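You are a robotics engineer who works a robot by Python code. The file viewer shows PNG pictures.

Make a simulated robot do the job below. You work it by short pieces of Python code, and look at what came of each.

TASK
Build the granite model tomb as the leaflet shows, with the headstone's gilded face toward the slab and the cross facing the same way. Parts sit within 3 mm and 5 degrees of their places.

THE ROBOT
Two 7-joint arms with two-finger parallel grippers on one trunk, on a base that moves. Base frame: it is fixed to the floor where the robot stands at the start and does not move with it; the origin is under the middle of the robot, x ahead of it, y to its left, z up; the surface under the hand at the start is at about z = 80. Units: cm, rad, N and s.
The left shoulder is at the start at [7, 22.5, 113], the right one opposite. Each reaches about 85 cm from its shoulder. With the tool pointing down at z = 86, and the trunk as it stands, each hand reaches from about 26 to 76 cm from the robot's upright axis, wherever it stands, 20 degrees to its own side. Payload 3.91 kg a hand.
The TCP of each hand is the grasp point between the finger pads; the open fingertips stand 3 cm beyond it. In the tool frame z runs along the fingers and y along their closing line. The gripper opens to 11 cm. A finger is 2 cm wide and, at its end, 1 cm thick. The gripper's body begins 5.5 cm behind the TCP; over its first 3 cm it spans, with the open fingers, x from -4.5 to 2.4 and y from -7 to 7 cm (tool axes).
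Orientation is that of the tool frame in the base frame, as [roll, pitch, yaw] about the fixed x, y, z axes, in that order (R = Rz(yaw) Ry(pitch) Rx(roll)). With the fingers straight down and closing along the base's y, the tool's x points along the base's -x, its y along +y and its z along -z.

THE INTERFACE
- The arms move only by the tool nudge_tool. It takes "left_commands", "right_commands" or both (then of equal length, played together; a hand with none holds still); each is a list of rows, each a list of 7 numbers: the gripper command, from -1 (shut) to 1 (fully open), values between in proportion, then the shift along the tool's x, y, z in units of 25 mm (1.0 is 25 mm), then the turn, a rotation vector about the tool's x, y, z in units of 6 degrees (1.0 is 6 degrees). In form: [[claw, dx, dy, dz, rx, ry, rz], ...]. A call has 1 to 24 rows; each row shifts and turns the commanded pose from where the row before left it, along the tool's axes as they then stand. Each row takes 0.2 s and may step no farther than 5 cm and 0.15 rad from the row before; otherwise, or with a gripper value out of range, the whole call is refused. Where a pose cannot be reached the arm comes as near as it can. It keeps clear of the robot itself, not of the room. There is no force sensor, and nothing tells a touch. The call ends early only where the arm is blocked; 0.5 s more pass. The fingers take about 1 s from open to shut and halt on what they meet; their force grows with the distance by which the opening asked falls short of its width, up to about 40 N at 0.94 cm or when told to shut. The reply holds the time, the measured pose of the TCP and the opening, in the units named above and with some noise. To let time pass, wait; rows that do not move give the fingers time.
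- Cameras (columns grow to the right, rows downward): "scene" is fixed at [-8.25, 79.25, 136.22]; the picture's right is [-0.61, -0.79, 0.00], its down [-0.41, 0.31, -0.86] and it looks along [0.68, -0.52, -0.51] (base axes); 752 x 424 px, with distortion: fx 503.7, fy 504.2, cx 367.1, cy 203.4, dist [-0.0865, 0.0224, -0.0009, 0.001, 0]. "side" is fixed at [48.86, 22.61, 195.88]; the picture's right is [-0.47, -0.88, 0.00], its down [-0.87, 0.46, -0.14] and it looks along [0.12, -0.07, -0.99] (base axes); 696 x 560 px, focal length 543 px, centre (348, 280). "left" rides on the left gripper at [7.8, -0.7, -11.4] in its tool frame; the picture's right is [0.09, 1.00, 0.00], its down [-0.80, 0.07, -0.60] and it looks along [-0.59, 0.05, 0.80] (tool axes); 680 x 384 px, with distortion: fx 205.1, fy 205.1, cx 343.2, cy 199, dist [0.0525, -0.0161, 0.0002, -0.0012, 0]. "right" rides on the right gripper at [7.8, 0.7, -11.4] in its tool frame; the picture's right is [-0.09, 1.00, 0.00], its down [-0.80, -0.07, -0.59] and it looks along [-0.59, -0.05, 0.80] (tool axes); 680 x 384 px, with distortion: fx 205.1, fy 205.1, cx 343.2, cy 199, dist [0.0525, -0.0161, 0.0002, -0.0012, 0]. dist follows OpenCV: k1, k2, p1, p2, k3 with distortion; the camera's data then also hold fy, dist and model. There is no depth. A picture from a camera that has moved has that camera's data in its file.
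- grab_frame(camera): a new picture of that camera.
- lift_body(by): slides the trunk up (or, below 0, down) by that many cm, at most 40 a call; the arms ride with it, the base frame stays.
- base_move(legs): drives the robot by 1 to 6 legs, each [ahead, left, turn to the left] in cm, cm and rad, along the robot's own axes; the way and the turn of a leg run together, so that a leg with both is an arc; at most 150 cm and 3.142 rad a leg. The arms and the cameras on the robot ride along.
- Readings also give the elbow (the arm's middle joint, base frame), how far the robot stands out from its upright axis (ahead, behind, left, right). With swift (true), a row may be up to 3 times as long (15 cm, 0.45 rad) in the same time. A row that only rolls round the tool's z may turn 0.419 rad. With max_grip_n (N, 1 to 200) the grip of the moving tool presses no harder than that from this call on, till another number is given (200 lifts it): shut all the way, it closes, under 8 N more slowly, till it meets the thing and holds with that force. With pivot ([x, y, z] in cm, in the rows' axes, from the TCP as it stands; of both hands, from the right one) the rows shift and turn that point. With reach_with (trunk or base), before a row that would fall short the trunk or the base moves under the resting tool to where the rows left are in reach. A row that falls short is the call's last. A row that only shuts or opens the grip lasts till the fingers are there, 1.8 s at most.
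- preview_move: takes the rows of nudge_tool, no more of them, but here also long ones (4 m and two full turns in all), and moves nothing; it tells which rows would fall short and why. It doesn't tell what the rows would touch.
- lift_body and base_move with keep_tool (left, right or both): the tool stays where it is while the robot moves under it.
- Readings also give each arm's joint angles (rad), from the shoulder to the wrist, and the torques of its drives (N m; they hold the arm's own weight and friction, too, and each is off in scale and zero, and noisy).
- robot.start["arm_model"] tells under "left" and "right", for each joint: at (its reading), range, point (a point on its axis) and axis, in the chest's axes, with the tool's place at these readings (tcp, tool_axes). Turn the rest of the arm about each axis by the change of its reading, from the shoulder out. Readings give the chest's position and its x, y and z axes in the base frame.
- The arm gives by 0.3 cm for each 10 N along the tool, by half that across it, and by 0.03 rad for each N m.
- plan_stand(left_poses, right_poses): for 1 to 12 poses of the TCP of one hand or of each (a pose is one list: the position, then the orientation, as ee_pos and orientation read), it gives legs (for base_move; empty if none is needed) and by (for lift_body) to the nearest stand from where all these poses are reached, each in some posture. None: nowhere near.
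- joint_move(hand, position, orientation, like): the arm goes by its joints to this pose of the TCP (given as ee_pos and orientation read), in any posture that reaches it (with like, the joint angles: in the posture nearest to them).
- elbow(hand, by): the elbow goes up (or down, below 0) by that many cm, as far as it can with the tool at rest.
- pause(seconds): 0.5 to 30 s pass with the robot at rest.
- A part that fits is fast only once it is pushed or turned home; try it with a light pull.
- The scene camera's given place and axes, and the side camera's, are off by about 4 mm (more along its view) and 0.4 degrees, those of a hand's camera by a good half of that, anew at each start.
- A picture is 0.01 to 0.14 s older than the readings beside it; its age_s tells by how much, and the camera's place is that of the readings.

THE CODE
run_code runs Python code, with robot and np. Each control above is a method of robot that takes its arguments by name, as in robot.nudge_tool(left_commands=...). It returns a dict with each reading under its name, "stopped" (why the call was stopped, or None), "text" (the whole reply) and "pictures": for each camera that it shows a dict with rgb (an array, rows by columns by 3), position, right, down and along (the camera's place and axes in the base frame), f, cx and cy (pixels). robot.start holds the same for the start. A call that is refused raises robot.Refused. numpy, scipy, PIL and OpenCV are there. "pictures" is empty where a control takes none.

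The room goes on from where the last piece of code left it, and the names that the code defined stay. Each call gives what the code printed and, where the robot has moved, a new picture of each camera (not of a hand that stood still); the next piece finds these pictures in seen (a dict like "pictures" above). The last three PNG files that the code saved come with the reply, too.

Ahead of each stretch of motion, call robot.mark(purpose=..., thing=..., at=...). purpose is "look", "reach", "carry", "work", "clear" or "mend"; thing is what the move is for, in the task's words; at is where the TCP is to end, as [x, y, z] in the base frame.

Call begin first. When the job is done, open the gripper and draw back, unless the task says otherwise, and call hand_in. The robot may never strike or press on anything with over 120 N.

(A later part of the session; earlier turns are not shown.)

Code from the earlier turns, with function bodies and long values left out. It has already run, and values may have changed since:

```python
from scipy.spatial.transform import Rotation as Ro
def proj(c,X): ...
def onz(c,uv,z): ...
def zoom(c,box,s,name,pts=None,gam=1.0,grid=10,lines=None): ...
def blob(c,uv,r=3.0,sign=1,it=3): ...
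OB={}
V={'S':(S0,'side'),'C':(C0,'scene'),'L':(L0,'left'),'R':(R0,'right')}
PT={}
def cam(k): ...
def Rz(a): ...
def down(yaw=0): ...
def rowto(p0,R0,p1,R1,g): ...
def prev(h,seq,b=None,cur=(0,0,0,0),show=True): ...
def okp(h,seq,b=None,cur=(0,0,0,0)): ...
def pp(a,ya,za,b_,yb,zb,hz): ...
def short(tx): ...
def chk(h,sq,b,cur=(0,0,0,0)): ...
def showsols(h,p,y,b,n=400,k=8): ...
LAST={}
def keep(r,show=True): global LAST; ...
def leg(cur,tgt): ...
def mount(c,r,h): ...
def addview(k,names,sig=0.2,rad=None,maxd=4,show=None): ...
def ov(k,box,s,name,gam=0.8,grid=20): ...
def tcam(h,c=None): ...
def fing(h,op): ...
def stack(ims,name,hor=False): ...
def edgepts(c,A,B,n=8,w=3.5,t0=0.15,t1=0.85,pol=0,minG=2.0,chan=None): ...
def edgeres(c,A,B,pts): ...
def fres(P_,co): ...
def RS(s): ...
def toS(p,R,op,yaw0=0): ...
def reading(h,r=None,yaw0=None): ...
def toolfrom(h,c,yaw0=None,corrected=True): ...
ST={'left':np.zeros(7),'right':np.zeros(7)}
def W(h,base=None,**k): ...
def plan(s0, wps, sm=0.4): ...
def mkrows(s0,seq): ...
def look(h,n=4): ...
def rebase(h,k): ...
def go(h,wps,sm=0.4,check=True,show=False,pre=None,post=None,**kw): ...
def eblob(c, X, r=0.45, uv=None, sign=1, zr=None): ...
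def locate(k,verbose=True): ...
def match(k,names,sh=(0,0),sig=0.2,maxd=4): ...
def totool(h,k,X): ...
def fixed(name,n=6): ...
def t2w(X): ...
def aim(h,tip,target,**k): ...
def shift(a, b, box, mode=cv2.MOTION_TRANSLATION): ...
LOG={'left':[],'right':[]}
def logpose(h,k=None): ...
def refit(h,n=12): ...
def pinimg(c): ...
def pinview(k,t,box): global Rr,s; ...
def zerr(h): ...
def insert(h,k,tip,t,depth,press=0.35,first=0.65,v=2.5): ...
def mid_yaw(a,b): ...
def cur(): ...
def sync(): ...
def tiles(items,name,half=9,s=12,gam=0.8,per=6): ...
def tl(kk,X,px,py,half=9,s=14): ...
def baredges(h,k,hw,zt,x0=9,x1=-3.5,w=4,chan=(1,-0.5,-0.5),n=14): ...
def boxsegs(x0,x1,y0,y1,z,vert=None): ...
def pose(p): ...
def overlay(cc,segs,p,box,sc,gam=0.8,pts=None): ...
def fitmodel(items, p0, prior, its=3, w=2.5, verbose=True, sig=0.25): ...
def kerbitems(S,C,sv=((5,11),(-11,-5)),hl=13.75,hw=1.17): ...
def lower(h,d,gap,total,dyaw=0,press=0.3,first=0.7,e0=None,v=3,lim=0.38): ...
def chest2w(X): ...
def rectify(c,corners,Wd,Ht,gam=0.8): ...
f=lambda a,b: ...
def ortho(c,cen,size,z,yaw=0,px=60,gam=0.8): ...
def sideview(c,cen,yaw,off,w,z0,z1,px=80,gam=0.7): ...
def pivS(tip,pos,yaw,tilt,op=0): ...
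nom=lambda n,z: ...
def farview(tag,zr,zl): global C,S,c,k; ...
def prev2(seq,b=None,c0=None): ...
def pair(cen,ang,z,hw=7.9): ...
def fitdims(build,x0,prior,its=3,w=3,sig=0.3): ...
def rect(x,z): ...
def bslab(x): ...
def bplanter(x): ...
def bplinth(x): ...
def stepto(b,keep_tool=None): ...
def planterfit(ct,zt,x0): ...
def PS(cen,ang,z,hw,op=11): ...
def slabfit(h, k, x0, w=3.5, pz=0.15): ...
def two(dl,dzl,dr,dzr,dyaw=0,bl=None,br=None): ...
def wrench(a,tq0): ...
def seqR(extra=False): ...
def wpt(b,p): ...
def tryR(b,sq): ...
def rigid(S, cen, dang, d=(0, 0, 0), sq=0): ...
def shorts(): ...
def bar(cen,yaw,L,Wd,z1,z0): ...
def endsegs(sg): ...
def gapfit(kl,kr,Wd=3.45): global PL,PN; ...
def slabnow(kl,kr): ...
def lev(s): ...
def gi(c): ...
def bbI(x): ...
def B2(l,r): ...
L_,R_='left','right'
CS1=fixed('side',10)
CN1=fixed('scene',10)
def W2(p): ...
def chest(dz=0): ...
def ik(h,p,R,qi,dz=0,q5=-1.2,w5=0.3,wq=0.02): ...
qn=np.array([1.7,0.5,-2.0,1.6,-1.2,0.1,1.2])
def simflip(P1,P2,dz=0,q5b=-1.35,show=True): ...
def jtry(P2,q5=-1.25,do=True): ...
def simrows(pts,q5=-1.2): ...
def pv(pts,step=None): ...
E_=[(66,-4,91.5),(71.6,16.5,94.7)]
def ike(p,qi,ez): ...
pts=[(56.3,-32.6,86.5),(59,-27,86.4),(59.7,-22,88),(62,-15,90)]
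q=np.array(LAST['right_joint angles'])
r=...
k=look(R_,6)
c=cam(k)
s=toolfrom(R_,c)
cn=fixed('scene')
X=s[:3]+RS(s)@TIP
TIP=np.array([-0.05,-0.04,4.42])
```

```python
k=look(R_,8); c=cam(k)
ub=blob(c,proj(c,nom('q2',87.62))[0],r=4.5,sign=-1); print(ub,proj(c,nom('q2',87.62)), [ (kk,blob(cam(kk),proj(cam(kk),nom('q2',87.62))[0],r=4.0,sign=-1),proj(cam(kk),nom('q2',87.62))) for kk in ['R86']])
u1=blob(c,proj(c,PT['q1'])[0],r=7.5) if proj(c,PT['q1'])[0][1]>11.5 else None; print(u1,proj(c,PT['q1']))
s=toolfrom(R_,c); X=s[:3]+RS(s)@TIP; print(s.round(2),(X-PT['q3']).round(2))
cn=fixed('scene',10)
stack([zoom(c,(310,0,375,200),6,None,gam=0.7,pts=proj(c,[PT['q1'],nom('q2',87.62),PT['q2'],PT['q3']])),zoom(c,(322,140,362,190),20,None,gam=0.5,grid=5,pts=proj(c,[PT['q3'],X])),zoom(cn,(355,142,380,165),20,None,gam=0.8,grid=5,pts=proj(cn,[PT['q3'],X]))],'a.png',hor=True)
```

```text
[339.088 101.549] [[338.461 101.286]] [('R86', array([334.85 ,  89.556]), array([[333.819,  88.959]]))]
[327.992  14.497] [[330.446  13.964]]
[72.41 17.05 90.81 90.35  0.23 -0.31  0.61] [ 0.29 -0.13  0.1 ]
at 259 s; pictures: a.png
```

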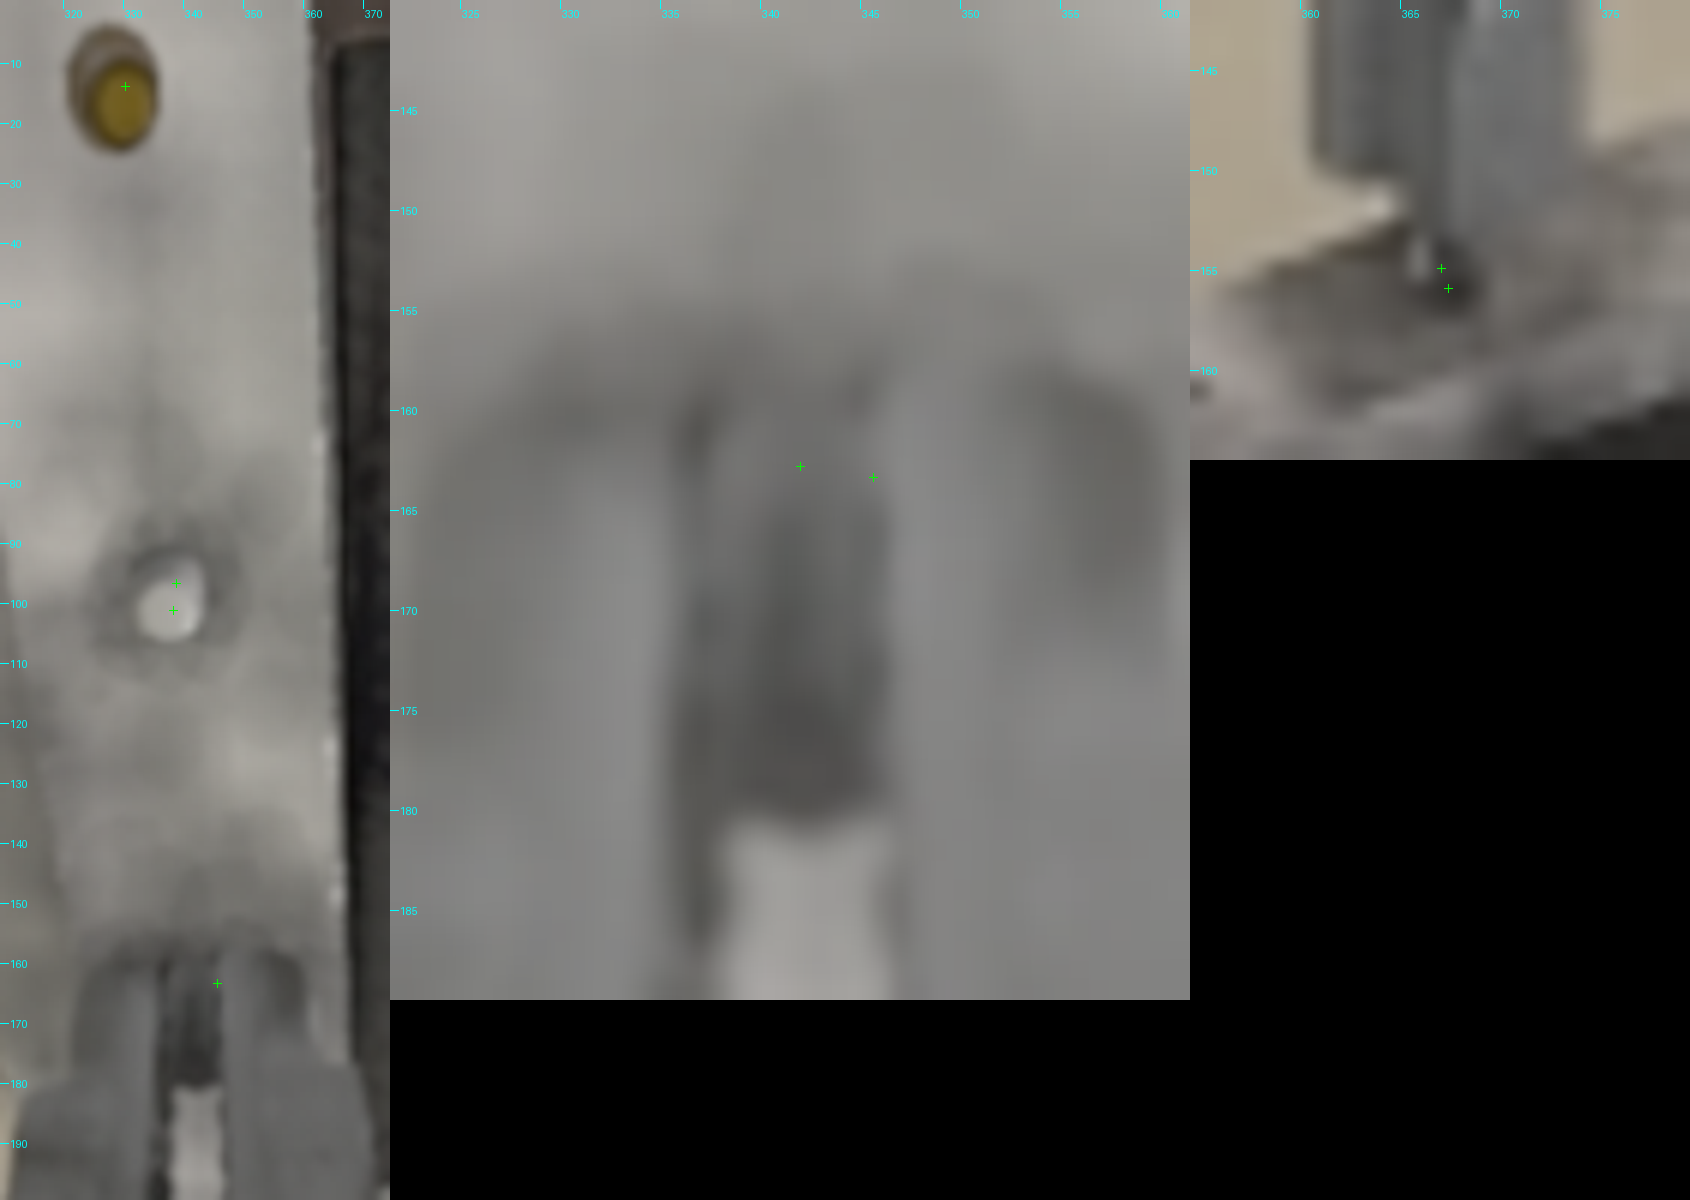

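```python
robot.mark(purpose='mend',thing='steel dowel',at=[72.15,17.24,89.6])
b=ST[R_].copy()
r=go(R_,[(W(R_,b,d=(-0.1,0.04,0.55)),2),(W(R_,b,d=(-0.24,0.08,0.55)),1),(W(R_,b,d=(-0.22,0.08,-0.1)),1.5)],sm=0.2)
k=look(R_,6); s=(toolfrom(R_,cam(k))+reading(R_))/2; X=s[:3]+RS(s)@TIP; print(s.round(2),(X-PT['q3']).round(2))
```

```text
right rows 6 t 260.6 cmd [71.95 16.95 89.88 90.6   0.    0.    0.  ] read-cmd [ 0.19  0.21  0.81 -0.33  0.23 -0.43  0.61] q [ 1.69  0.01 -2.05  1.04 -1.2   0.34  1.24] tq [10.62, -0.56, 2.4, -1.86, 0.47, 0.05, -0.09]
[72.12 17.17 90.72 90.3   0.2  -0.43  0.61] [ 0.01 -0.    0.02]
at 261 s; pictures: scene, side
```

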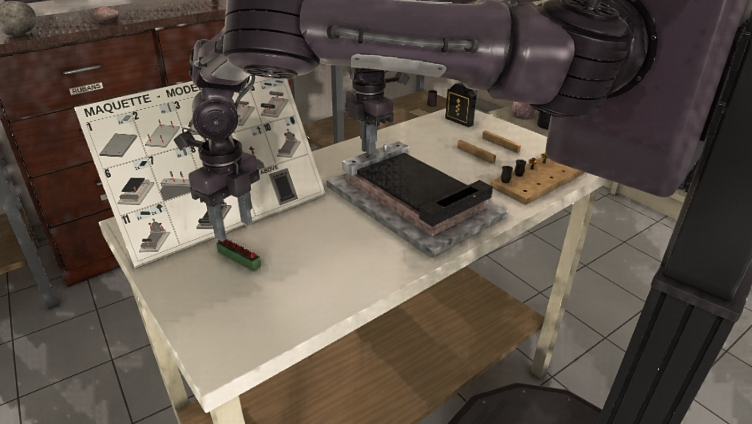

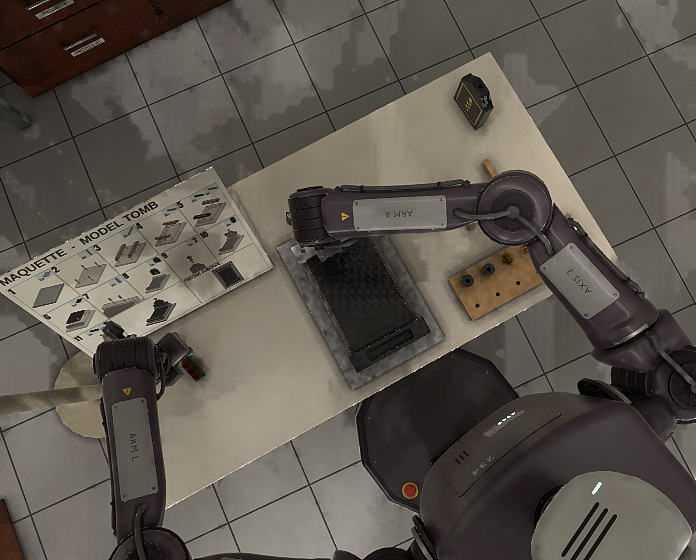

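```python
def ellc(c,u0,box=13):
    # centre of the dark outline of q1 near the picture's upper edge
    g=c['avg'][...,2]; ui=int(round(u0[0])); y0=max(0,int(u0[1])-15); p=g[y0:int(u0[1])+16,ui-box:ui+box+1]; bg=np.percentile(p,80)
    w=np.clip((bg-p)/bg/0.22-0.5,0,1); yy,xx=np.mgrid[y0:int(u0[1])+16,ui-box:ui+box+1]; return np.array([(w*xx).sum(),(w*yy).sum()])/w.sum()
ims=[]
for kk in('R86','R87',k):
    c=cam(kk); print(kk,ellc(c,proj(c,PT['q1'])[0]),proj(c,PT['q1']),toolfrom(R_,c).round(2))
    ims.append(zoom(c,(315,0,375,190),6,None,gam=0.7,pts=proj(c,[PT['q1'],nom('q2',87.62),PT['q3']])))
stack(ims,'a.png',hor=True)
for kk in ('R78','R79'): print(kk,OB['q1'].get(kk),OB['q2'].get(kk),toolfrom(R_,cam(kk)).round(2))
print({n:{kk:np.round(v,1) for kk,v in OB[n].items()} for n in('q1','q2','q3','q4')})
```

```text
R86 [325.125  12.676] [[326.278  10.719]] [72.08 17.4  93.07 90.48  0.21 -0.12  0.61]
R87 [328.266  15.206] [[330.446  13.964]] [72.41 17.05 90.81 90.35  0.23 -0.31  0.61]
R88 [323.177  15.641] [[324.464  11.125]] [72.1  17.19 90.76 90.34  0.17 -0.42  0.61]
R78 [337.391 104.638] [342.847 154.433] [72.3  12.16 92.38 90.36  0.1   0.13  0.61]
R79 [336.207 114.005] None [72.27 12.2  89.6  90.43  0.01  0.05  0.61]
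{'q1': {'S27': array([358.9, 220.6]), 'L53': array([583.6, 249.5]), 'L54': array([603.2, 261.4]), 'R56': array([ 42.3, 221.7]), 'R78': array([337.4, 104.6]), 'R79': array([336.2, 114. ]), 'R84': array([271. , 203.1])}, 'q2': {'S27': array([341.5, 229.9]), 'L53': array([618.4, 219.3]), 'L54': array([642.3, 230.4]), 'R78': array([342.8, 154.4])}, 'q3': {'S27': array([320.1, 241.3]), 'R86': array([341.3, 148.7])}, 'q4': {'S27': array([302.6, 250.7])}}
at 261 s; pictures: a.png
```

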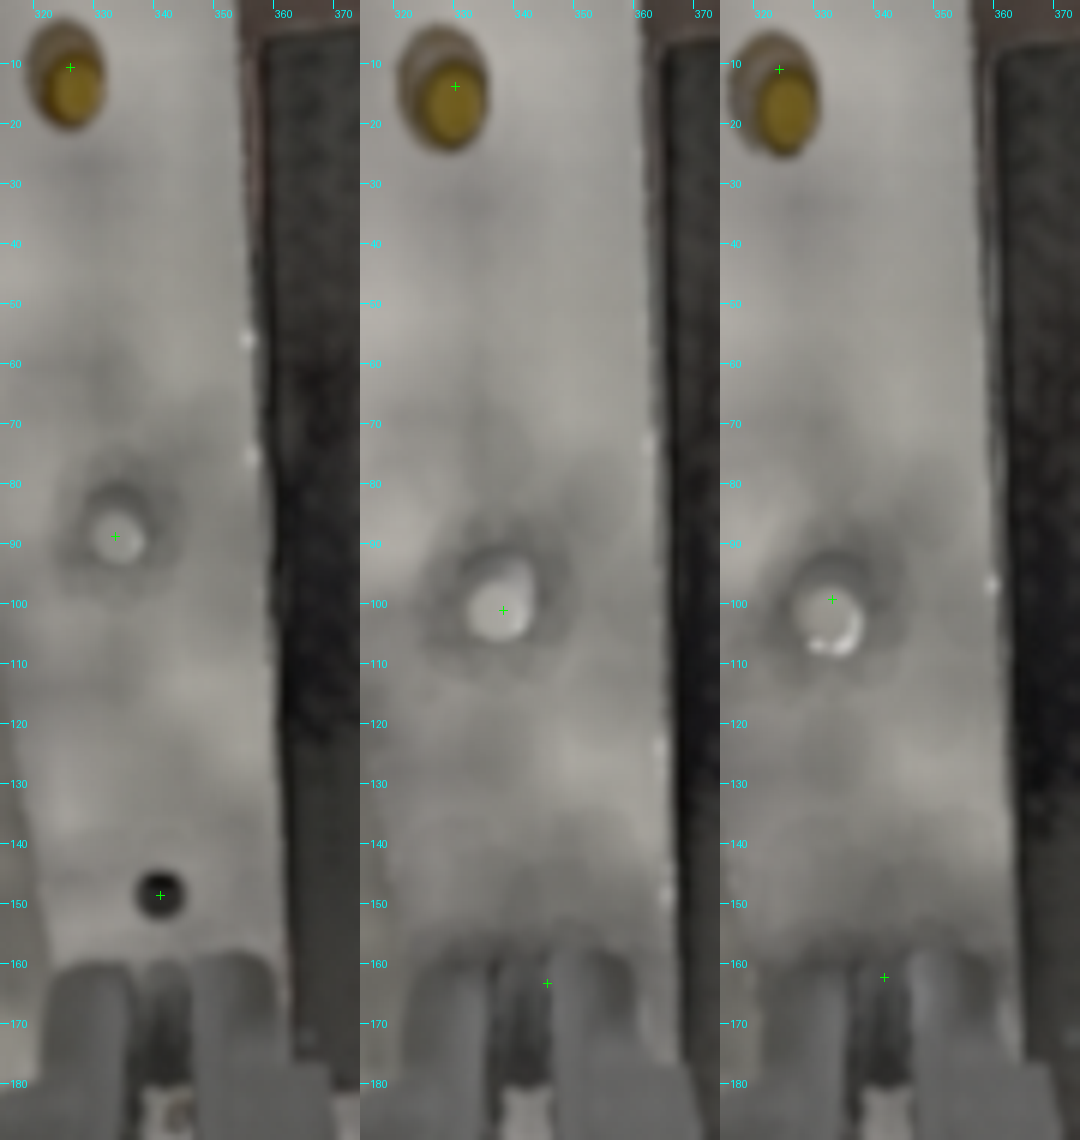

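```python
b=ST[R_].copy()
r=go(R_,[(W(R_,b,d=(0.0,0.12,0.45)),2),(W(R_,b,d=(0.03,0.33,0.42)),0.7),(W(R_,b,d=(0.03,0.27,-0.1)),1.5)],sm=0.2)
k=look(R_,6); s=(toolfrom(R_,cam(k))+reading(R_))/2; X=s[:3]+RS(s)@TIP; print(s.round(2),(X-PT['q3']).round(2))
c=cam(k); zoom(c,(315,0,375,190),6,'a.png',gam=0.7,pts=proj(c,[PT['q1'],nom('q2',87.62),PT['q3']]))
```

```text
right rows 6 t 262.1 cmd [71.98 17.22 89.78 90.6   0.    0.    0.  ] read-cmd [ 0.06  0.27  0.29 -0.15  0.23 -0.2   0.61] q [ 1.68 -0.01 -2.05  1.03 -1.19  0.33  1.24] tq [17.22, 0.47, 6.08, -2.62, 0.38, 0.22, -0.01]
[72.16 17.48 90.   90.38  0.2  -0.19  0.61] [ 0.03  0.31 -0.71]
at 262 s; pictures: scene, right, side, a.png
```

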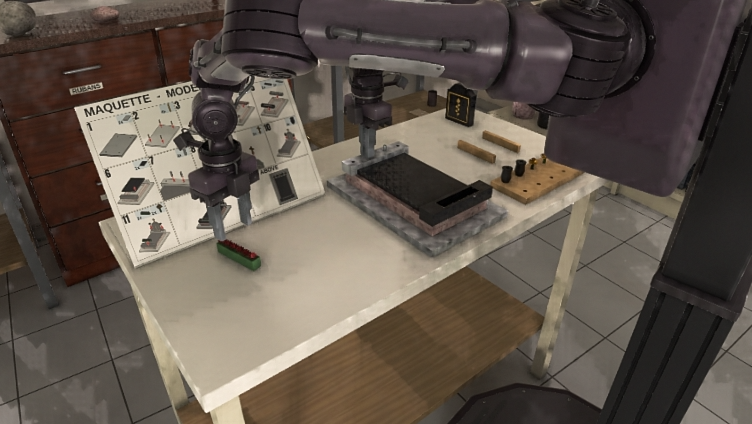

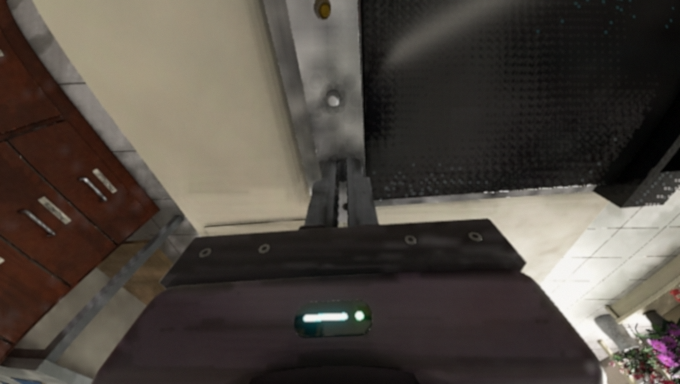

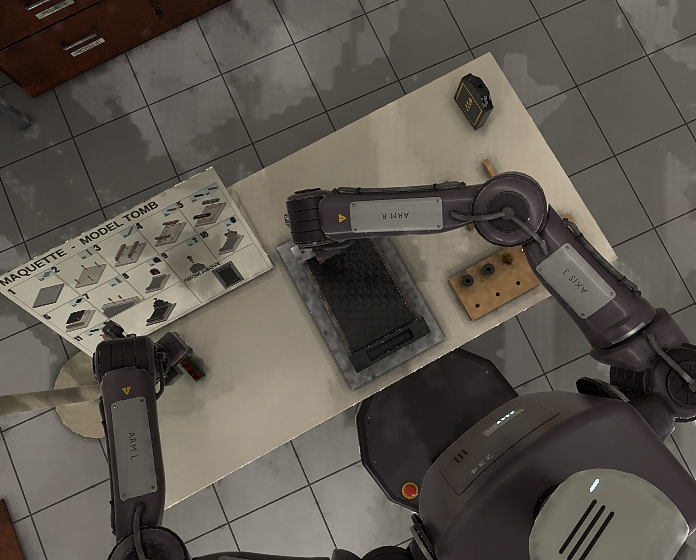

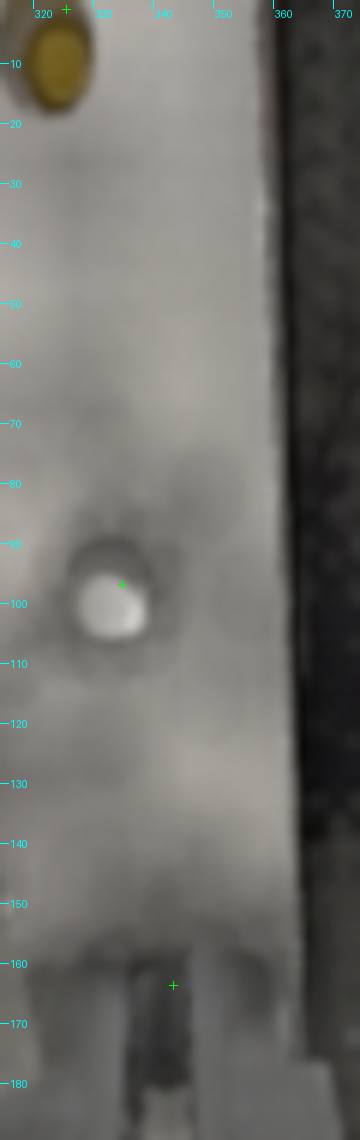

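```python
robot.mark(purpose='carry',thing='steel dowel',at=[72.15,17.24,89.6])
r=go(R_,[(W(R_,d=(0.05,-0.08,-0.68)),2.5)])
k=look(R_,6); s=(toolfrom(R_,cam(k))+reading(R_))/2; X=s[:3]+RS(s)@TIP; print(s.round(2),(X-PT['q3']).round(2))
assert X[2]-PT['q3'][2]<-0.95
robot.mark(purpose='clear',thing='steel dowel',at=[72.1,17.2,93])
r=go(R_,[(W(R_,z=93.0,op=3.2),7)],pre=2.6)
k=look(R_,6); c=cam(k); cn=fixed('scene',10); cs=fixed('side',10); print(k)
stack([zoom(c,(300,0,390,200),4,None,gam=0.7,pts=proj(c,[nom('q2',87.62),PT['q2'],PT['q3'],nom('q3',87.62)])),zoom(cn,(355,135,395,165),20,None,gam=0.8,grid=5,pts=proj(cn,[nom('q2',87.62),nom('q3',87.62)]))],'a.png',hor=True)
stack([zoom(CS1,(445,65,505,135),12,None,gam=0.55),zoom(CN1,(435,75,485,135),14,None,gam=0.55)],'b.png',hor=True)
```

```text
right rows 4 t 263.1 cmd [72.03 17.14 89.1  90.6   0.    0.    0.  ] read-cmd [ 0.01  0.22  0.44 -0.21  0.34  0.04  0.61] q [ 1.67 -0.01 -2.06  1.02 -1.19  0.33  1.23] tq [15.32, 1.07, 3.21, -3.38, 0.11, -0.44, -0.08]
[72.09 17.38 89.54 90.46  0.33 -0.07  0.61] [-0.05  0.22 -1.17]
right rows 6 t 265.5 cmd [72.03 17.14 93.   90.6   0.    0.    3.2 ] read-cmd [ 0.19  0.04  0.14 -0.21  0.34 -0.09 -0.1 ] q [ 1.77  0.01 -2.06  1.08 -1.22  0.39  1.26] tq [17.78, 0.62, 5.51, -4.16, -0.01, -0.16, -0.02]
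R91
at 266 s; pictures: scene, right, side, a.png, b.png
```

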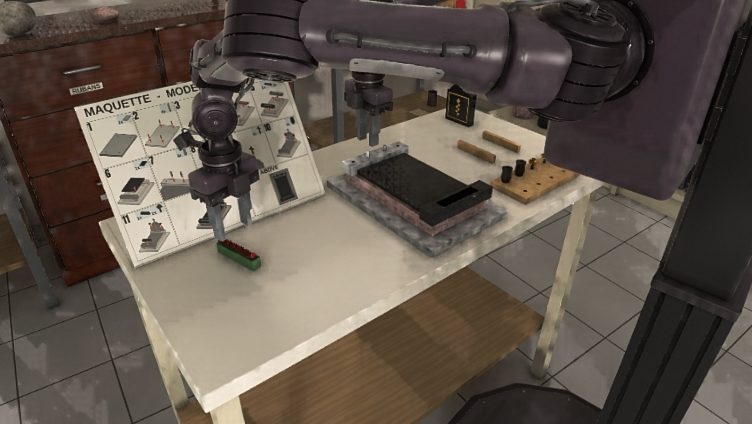

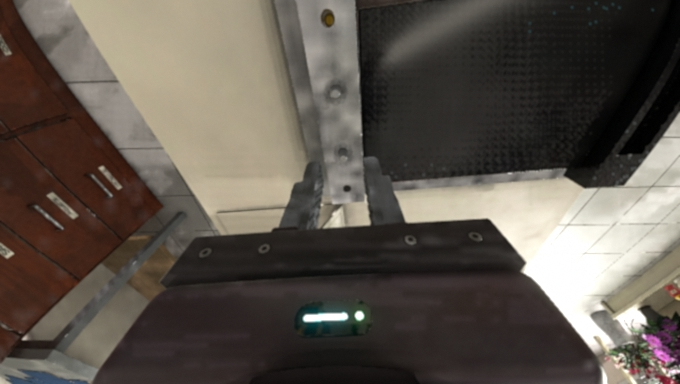

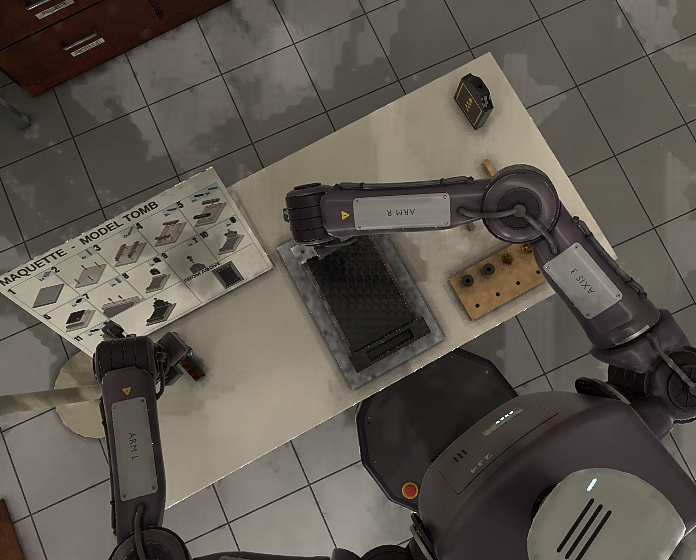

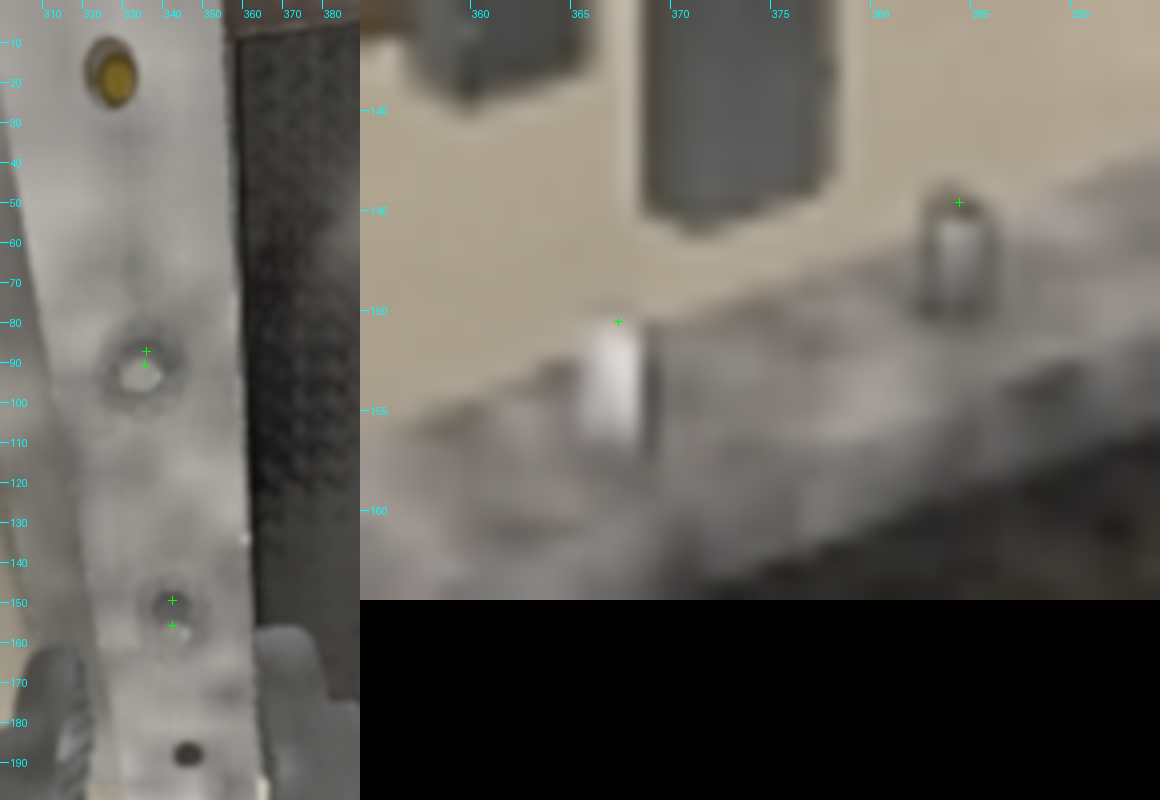

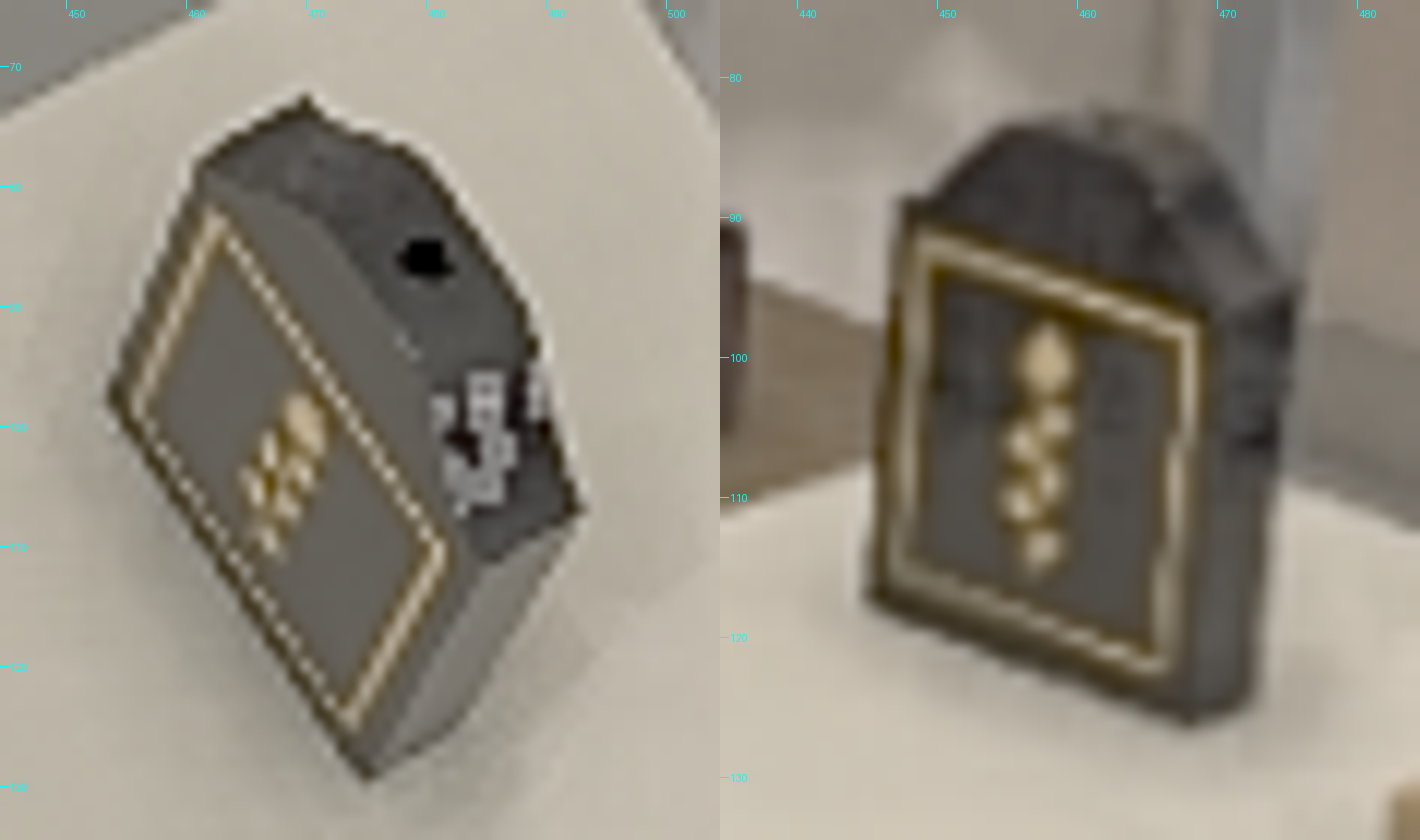

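```python
def HSm(x):
    # x: cx,cy,yaw,W,T,shoulder height,top height,flat half width
    a=Rz(x[2])@[1,0,0]; b_=Rz(x[2])@[0,1,0]; o=np.r_[x[:2],79.66]
    return lambda u,j,z:o+a*u+b_*j*x[4]/2+[0,0,z]
c62=cam('R62')
def bbH(x):
    H=HSm(x); w=x[3]/2; hs=x[5]; ht=x[6]; fw=x[7]; kk=dict(n=8,minG=3); k4=dict(n=4,minG=3,t0=0.25,t1=0.75)
    return [(CS1,H(-w,1,0),H(w,1,0),kk),(CS1,H(w,1,0),H(w,1,hs),kk),(CS1,H(w,1,hs),H(w,-1,hs),k4),(CS1,H(-w,-1,0),H(-w,-1,hs),kk),(CS1,H(-w,1,0),H(-w,-1,0),k4),(CS1,H(-w,1,hs),H(-w,-1,hs),k4),(CS1,H(-fw,-1,ht),H(fw,-1,ht),k4),(CS1,H(-w,1,0),H(-w,1,hs),dict(n=6,w=1.2)),
            (CN1,H(-w,1,0),H(w,1,0),kk),(CN1,H(w,1,0),H(w,1,hs),kk),(CN1,H(-w,-1,0),H(-w,-1,hs),kk),(CN1,H(-w,1,0),H(-w,-1,0),k4),(CN1,H(-fw,-1,ht),H(fw,-1,ht),k4)]
xh=fitdims(bbH,[84.6,-26.8,3.4,9,2.2,9.1,11.1,1.7],[.5,.5,3,.3,.3,.4,.4,.01],w=2.5,its=4)
print('hole',onz(CS1,np.array([blob(CS1,(479.8,86),r=3)]),79.66+xh[6]))
ims=[zoom(c_,bx,sc,None,gam=0.6,lines=[proj(c_,np.linspace(A,B,3)) for cc,A,B,_ in bbH(xh) if cc is c_]) for c_,bx,sc in((CS1,(445,65,505,135),9),(CN1,(435,75,485,135),10))]
ims.append(zoom(c62,(400,0,550,90),4,None,gam=0.6,lines=[proj(c62,np.linspace(A,B,9)) for cc,A,B,_ in bbH(xh)[:8]]))
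stack(ims,'a.png',hor=True)
```

```text
fit [ 84.543 -26.162   3.112   8.969   2.142   9.129  11.497   1.7  ] sd [0.03 0.03 0.57 0.05 0.05 0.13 0.07 0.01]
   ['8:0.0', '8:0.0', '4:0.0', '8:-0.0', '4:0.0', '4:-0.1', '4:0.1', '5:0.0', '8:-0.1', '8:-0.1', '8:-0.2', '4:0.0', '4:-0.0']
hole [[ 84.622 -26.209  91.157]]
at 266 s; pictures: a.png
```

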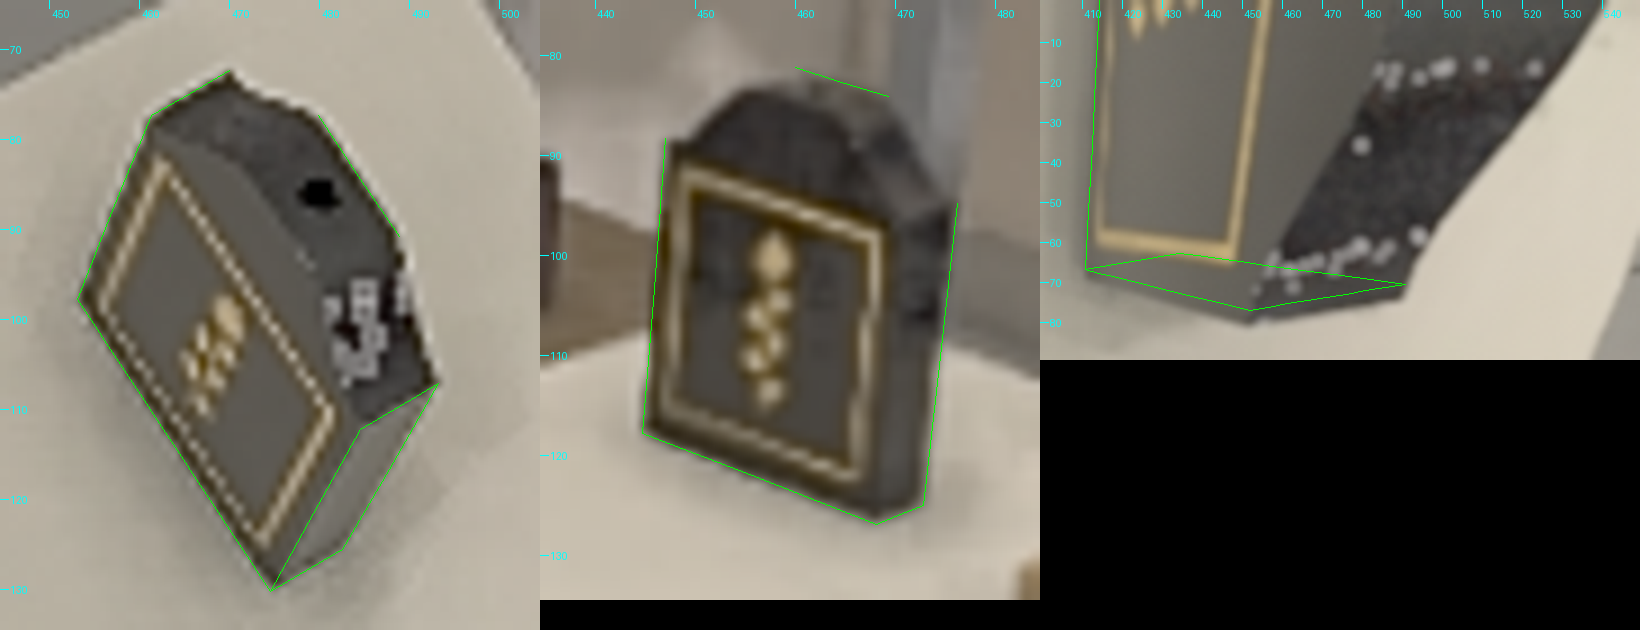

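```python
sync()
for y0,y1 in((3.1,90.9),(183.1,270.9)):
    sq=[((74,8,96),(90.6*3+y0)/4),((79,-8,97),(90.6+y0)/2),((84.2,-25,97),y0),((84.55,-26.17,95),y0),((84.55,-26.17,89.3),y0),((84.55,-26.17,92),y0),((79,-12,98),(y0+y1)/2),((73,5,100),y1),((72.22,14.74,100),y1),((72.22,14.74,95.7),y1),((72.22,14.74,102.5),y1)]
    print(okp(R_,sq)[1])
    print(okp(R_,[((p[0]+1.5*(p[0]>80),p[1],p[2]),y) for p,y in sq])[1])
    for p,y,q7 in(((84.55,-26.17,89.3),y0,2 if y0<90 else -1),((72.22,14.74,97),y1,1.2 if y0<90 else -1.9)):
        qi=qn.copy(); qi[6]=q7; print(ik(R_,p,down(y),qi,0,q5=-1.25))
```

```text
every row is in reach
every row is in reach
(array([ 1.644,  0.512, -2.49 ,  0.582, -1.038,  0.748,  1.941]), np.float64(0.00011963715281831382))
(array([ 1.852,  0.087, -2.055,  1.169, -1.25 ,  0.434,  1.241]), np.float64(3.21903209087713e-05))
every row is in reach
every row is in reach
(array([ 1.656,  0.515, -2.516,  0.604, -1.012,  0.758, -1.174]), np.float64(0.00011327302149846269))
(array([ 1.852,  0.087, -2.055,  1.169, -1.25 ,  0.434, -1.901]), np.float64(3.253798266353551e-05))
at 266 s; pictures: scene, side
```

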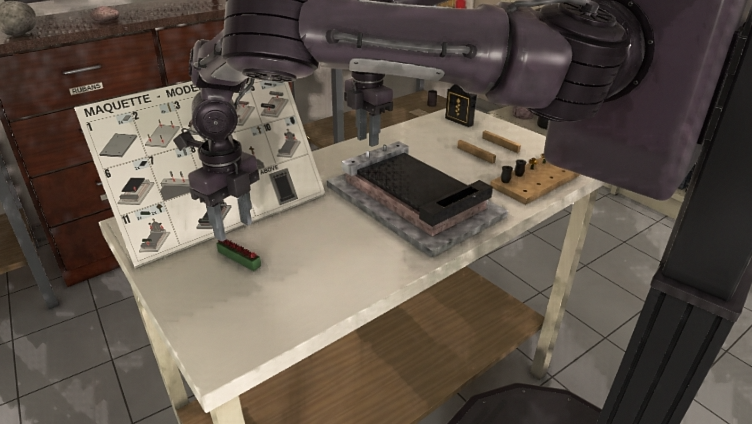

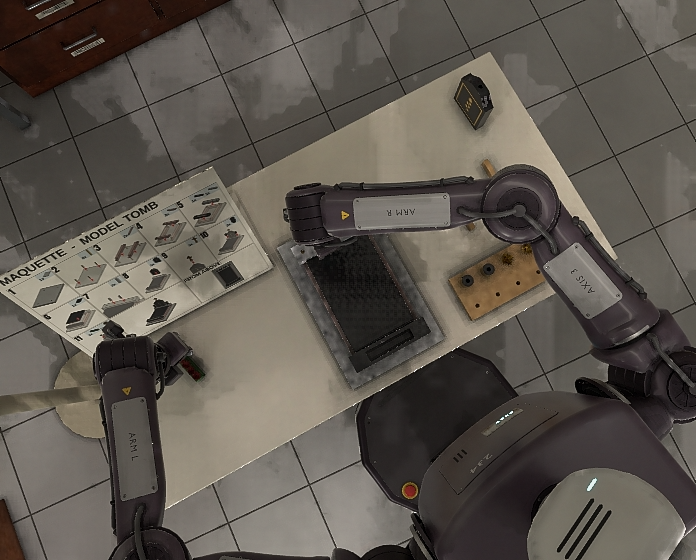

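```python
ST[R_][:3]+=[0.05,0.2,0.1]; ST[R_][3]-=0.2; LOG[R_]=[]
robot.mark(purpose='reach',thing='headstone',at=[84.55,-26.17,89.3])
r=go(R_,[(W(R_,p=(74,9,96),yaw=74,op=4),20),(W(R_,p=(79,-9,97.3),yaw=38,op=5.5),22),(W(R_,p=(84.3,-25.4,96.8),yaw=4,op=5.5),22),(W(R_,p=(84.55,-26.17,94.8),yaw=3.1,op=5.5),6)])
k=look(R_,6); c=cam(k); print(k,toolfrom(R_,c).round(2),cur())
H=HSm(xh); w=xh[3]/2; hs=xh[5]; ht=xh[6]
segs=[(H(-w,-1,0),H(-w,1,0)),(H(-w,-1,hs),H(-w,1,hs)),(H(-w,-1,0),H(-w,-1,hs)),(H(-w,1,0),H(-w,1,hs)),(H(-1.7,1,ht),H(1.7,1,ht)),(H(-1.7,-1,ht),H(1.7,-1,ht))]
stack([zoom(c,(290,70,400,235),7,None,gam=0.55,lines=[proj(c,np.linspace(A,B,4)) for A,B in segs],pts=proj(c,[H(0,0,ht)])),zoom(c,(290,70,400,235),7,None,gam=0.55)],'a.png',hor=True)
```

```text
right rows 15 t 269.0 cmd [ 84.55 -26.17  94.8    3.1    0.     0.     5.5 ] read-cmd [ 0.16 -0.24 -0.17  0.03  0.43  0.2   0.02] q [ 1.65  0.5  -2.28  0.42 -1.33  0.64  1.67] tq [19.45, 0.32, 2.54, -5.05, 0.03, -0.2, 0.0]
R92 [ 84.93 -26.55  94.7    3.25   0.38   0.2    5.52] (np.float64(15.95587777911503), np.float64(8.231679615013547), np.float64(9.834391960742229), np.float64(10.340000000000003))
at 269 s; pictures: scene, right, side, a.png
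```

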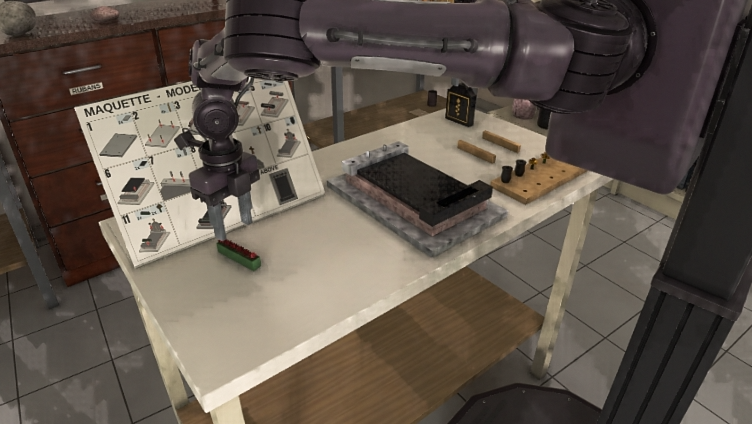

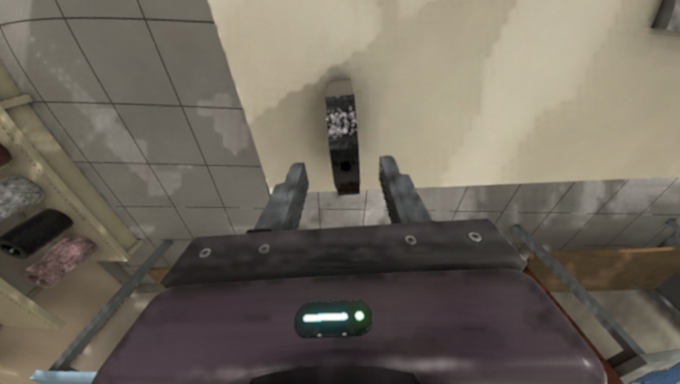

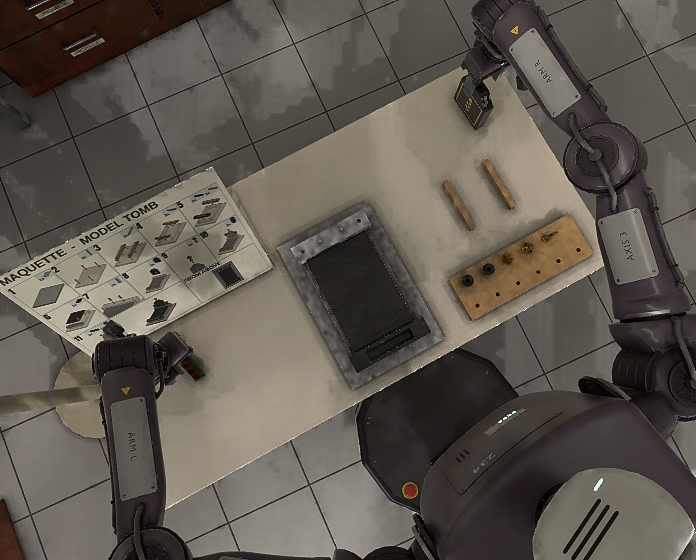

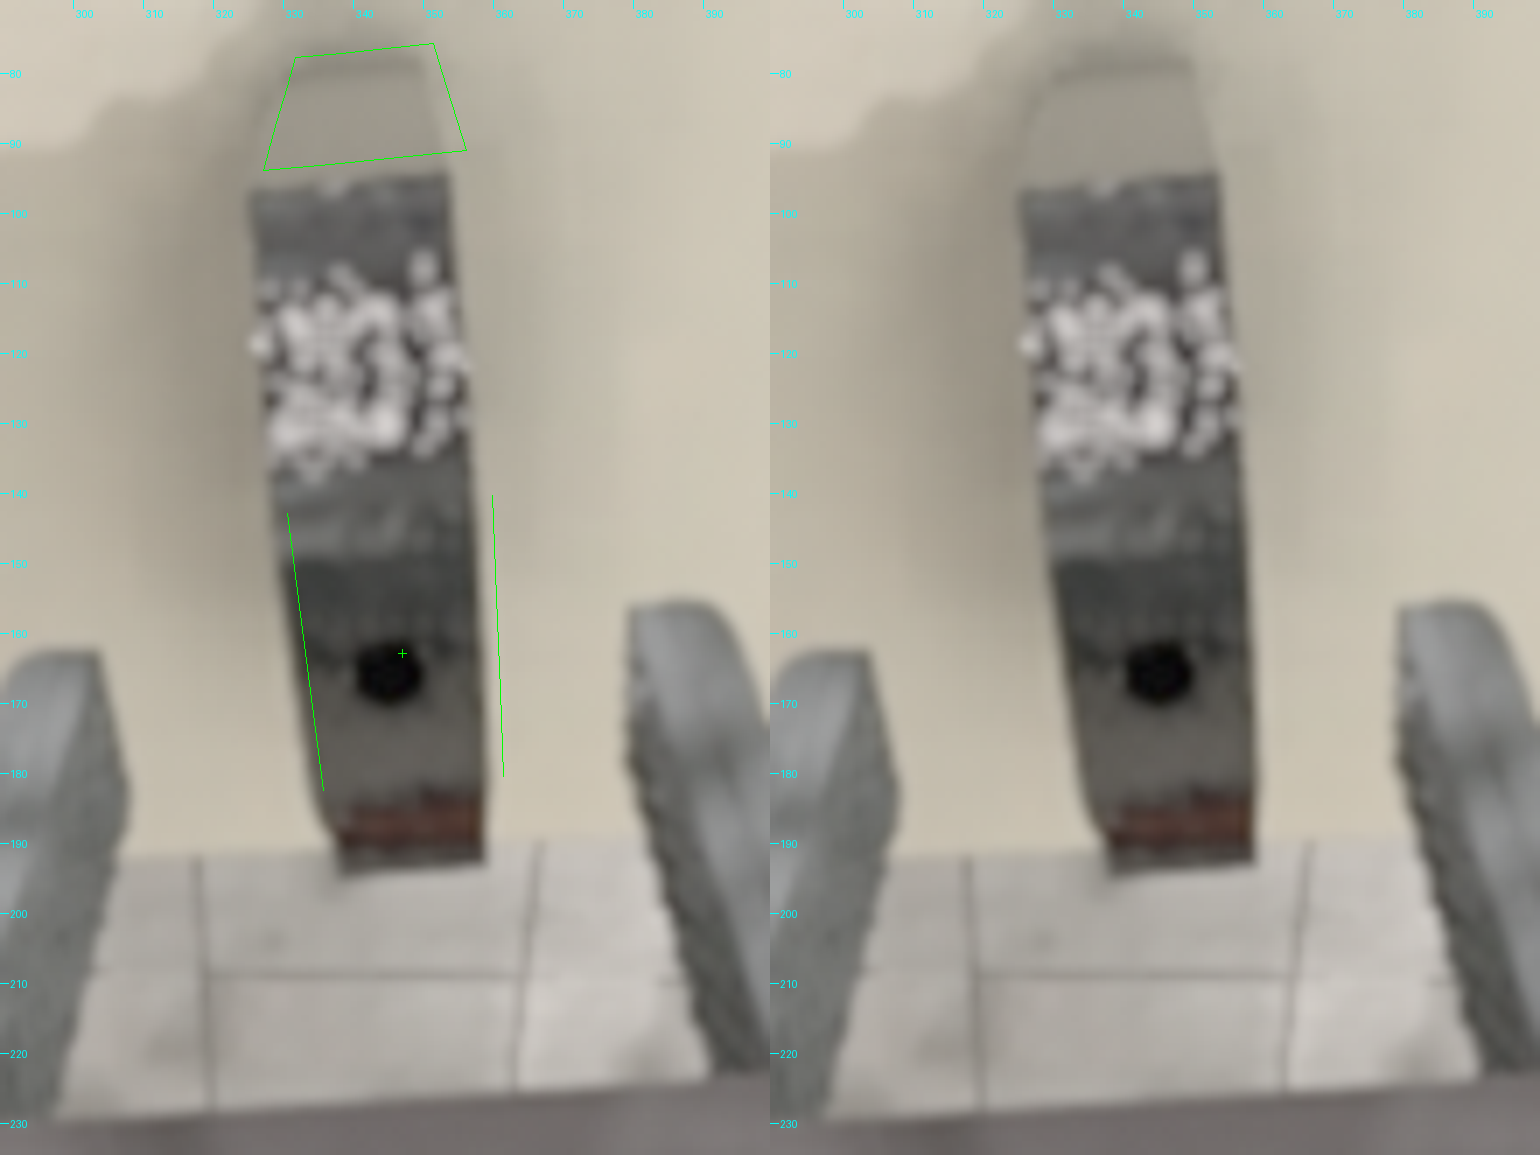

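```python
uh=blob(c,(345,165.7),r=6); Xh=onz(c,np.array([uh]),91.1)[0]; s=toolfrom(R_,c); print(uh,Xh,totool(R_,k,Xh))
d=np.r_[(Xh-s[:3])[:2],89.3-94.67]; print(d); b=ST[R_].copy()
r=go(R_,[(W(R_,b,d=d*[1,1,0.4],op=4.6),5),(W(R_,b,d=d,op=3.8),5)])
k=look(R_,6); c=cam(k); print(k,toolfrom(R_,c).round(2)); ct=tcam(R_,V[k][0])
def HSt(x,Wd=9.0,T=2.15):
    # stone in the tool frame: x,y,z of its bottom centre, yaw, pitch, roll
    R=Ro.from_euler('zyx',x[3:6],degrees=True).as_matrix()
    return lambda u,j,h:np.array(x[:3])+R@[u,j*T/2,-h]
Ht=HSt([0,0,9.65,0,0,0])
segt=lambda H:[(H(4.5,-1,0),H(4.5,1,0)),(H(4.5,-1,9.1),H(4.5,1,9.1)),(H(4.5,-1,0),H(4.5,-1,9.1)),(H(4.5,1,0),H(4.5,1,9.1))]
stack([zoom(ct,(290,70,400,235),7,None,gam=0.55,lines=[proj(ct,np.linspace(A,B,4)) for A,B in segt(Ht)],pts=proj(ct,[Ht(0,0,11.45)])),zoom(ct,(290,70,400,235),7,None,gam=0.55)],'a.png',hor=True)
```

```text
[345.181 165.567] [ 84.803 -26.307  91.1  ] [0.099 0.226 3.603]
[-0.124  0.244 -5.37 ]
right rows 8 t 271.1 cmd [ 84.43 -25.93  89.43   3.1    0.     0.     3.8 ] read-cmd [ 0.42 -0.25 -0.25  0.14  0.43  0.08  0.02] q [ 1.52  0.45 -2.3   0.34 -1.22  0.68  1.72] tq [18.81, 0.56, 1.09, -6.24, 0.03, -0.2, 0.02]
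R93 [ 84.98 -26.12  89.19   3.34   0.46   0.13   3.82]
at 271 s; pictures: scene, right, side, a.png
```

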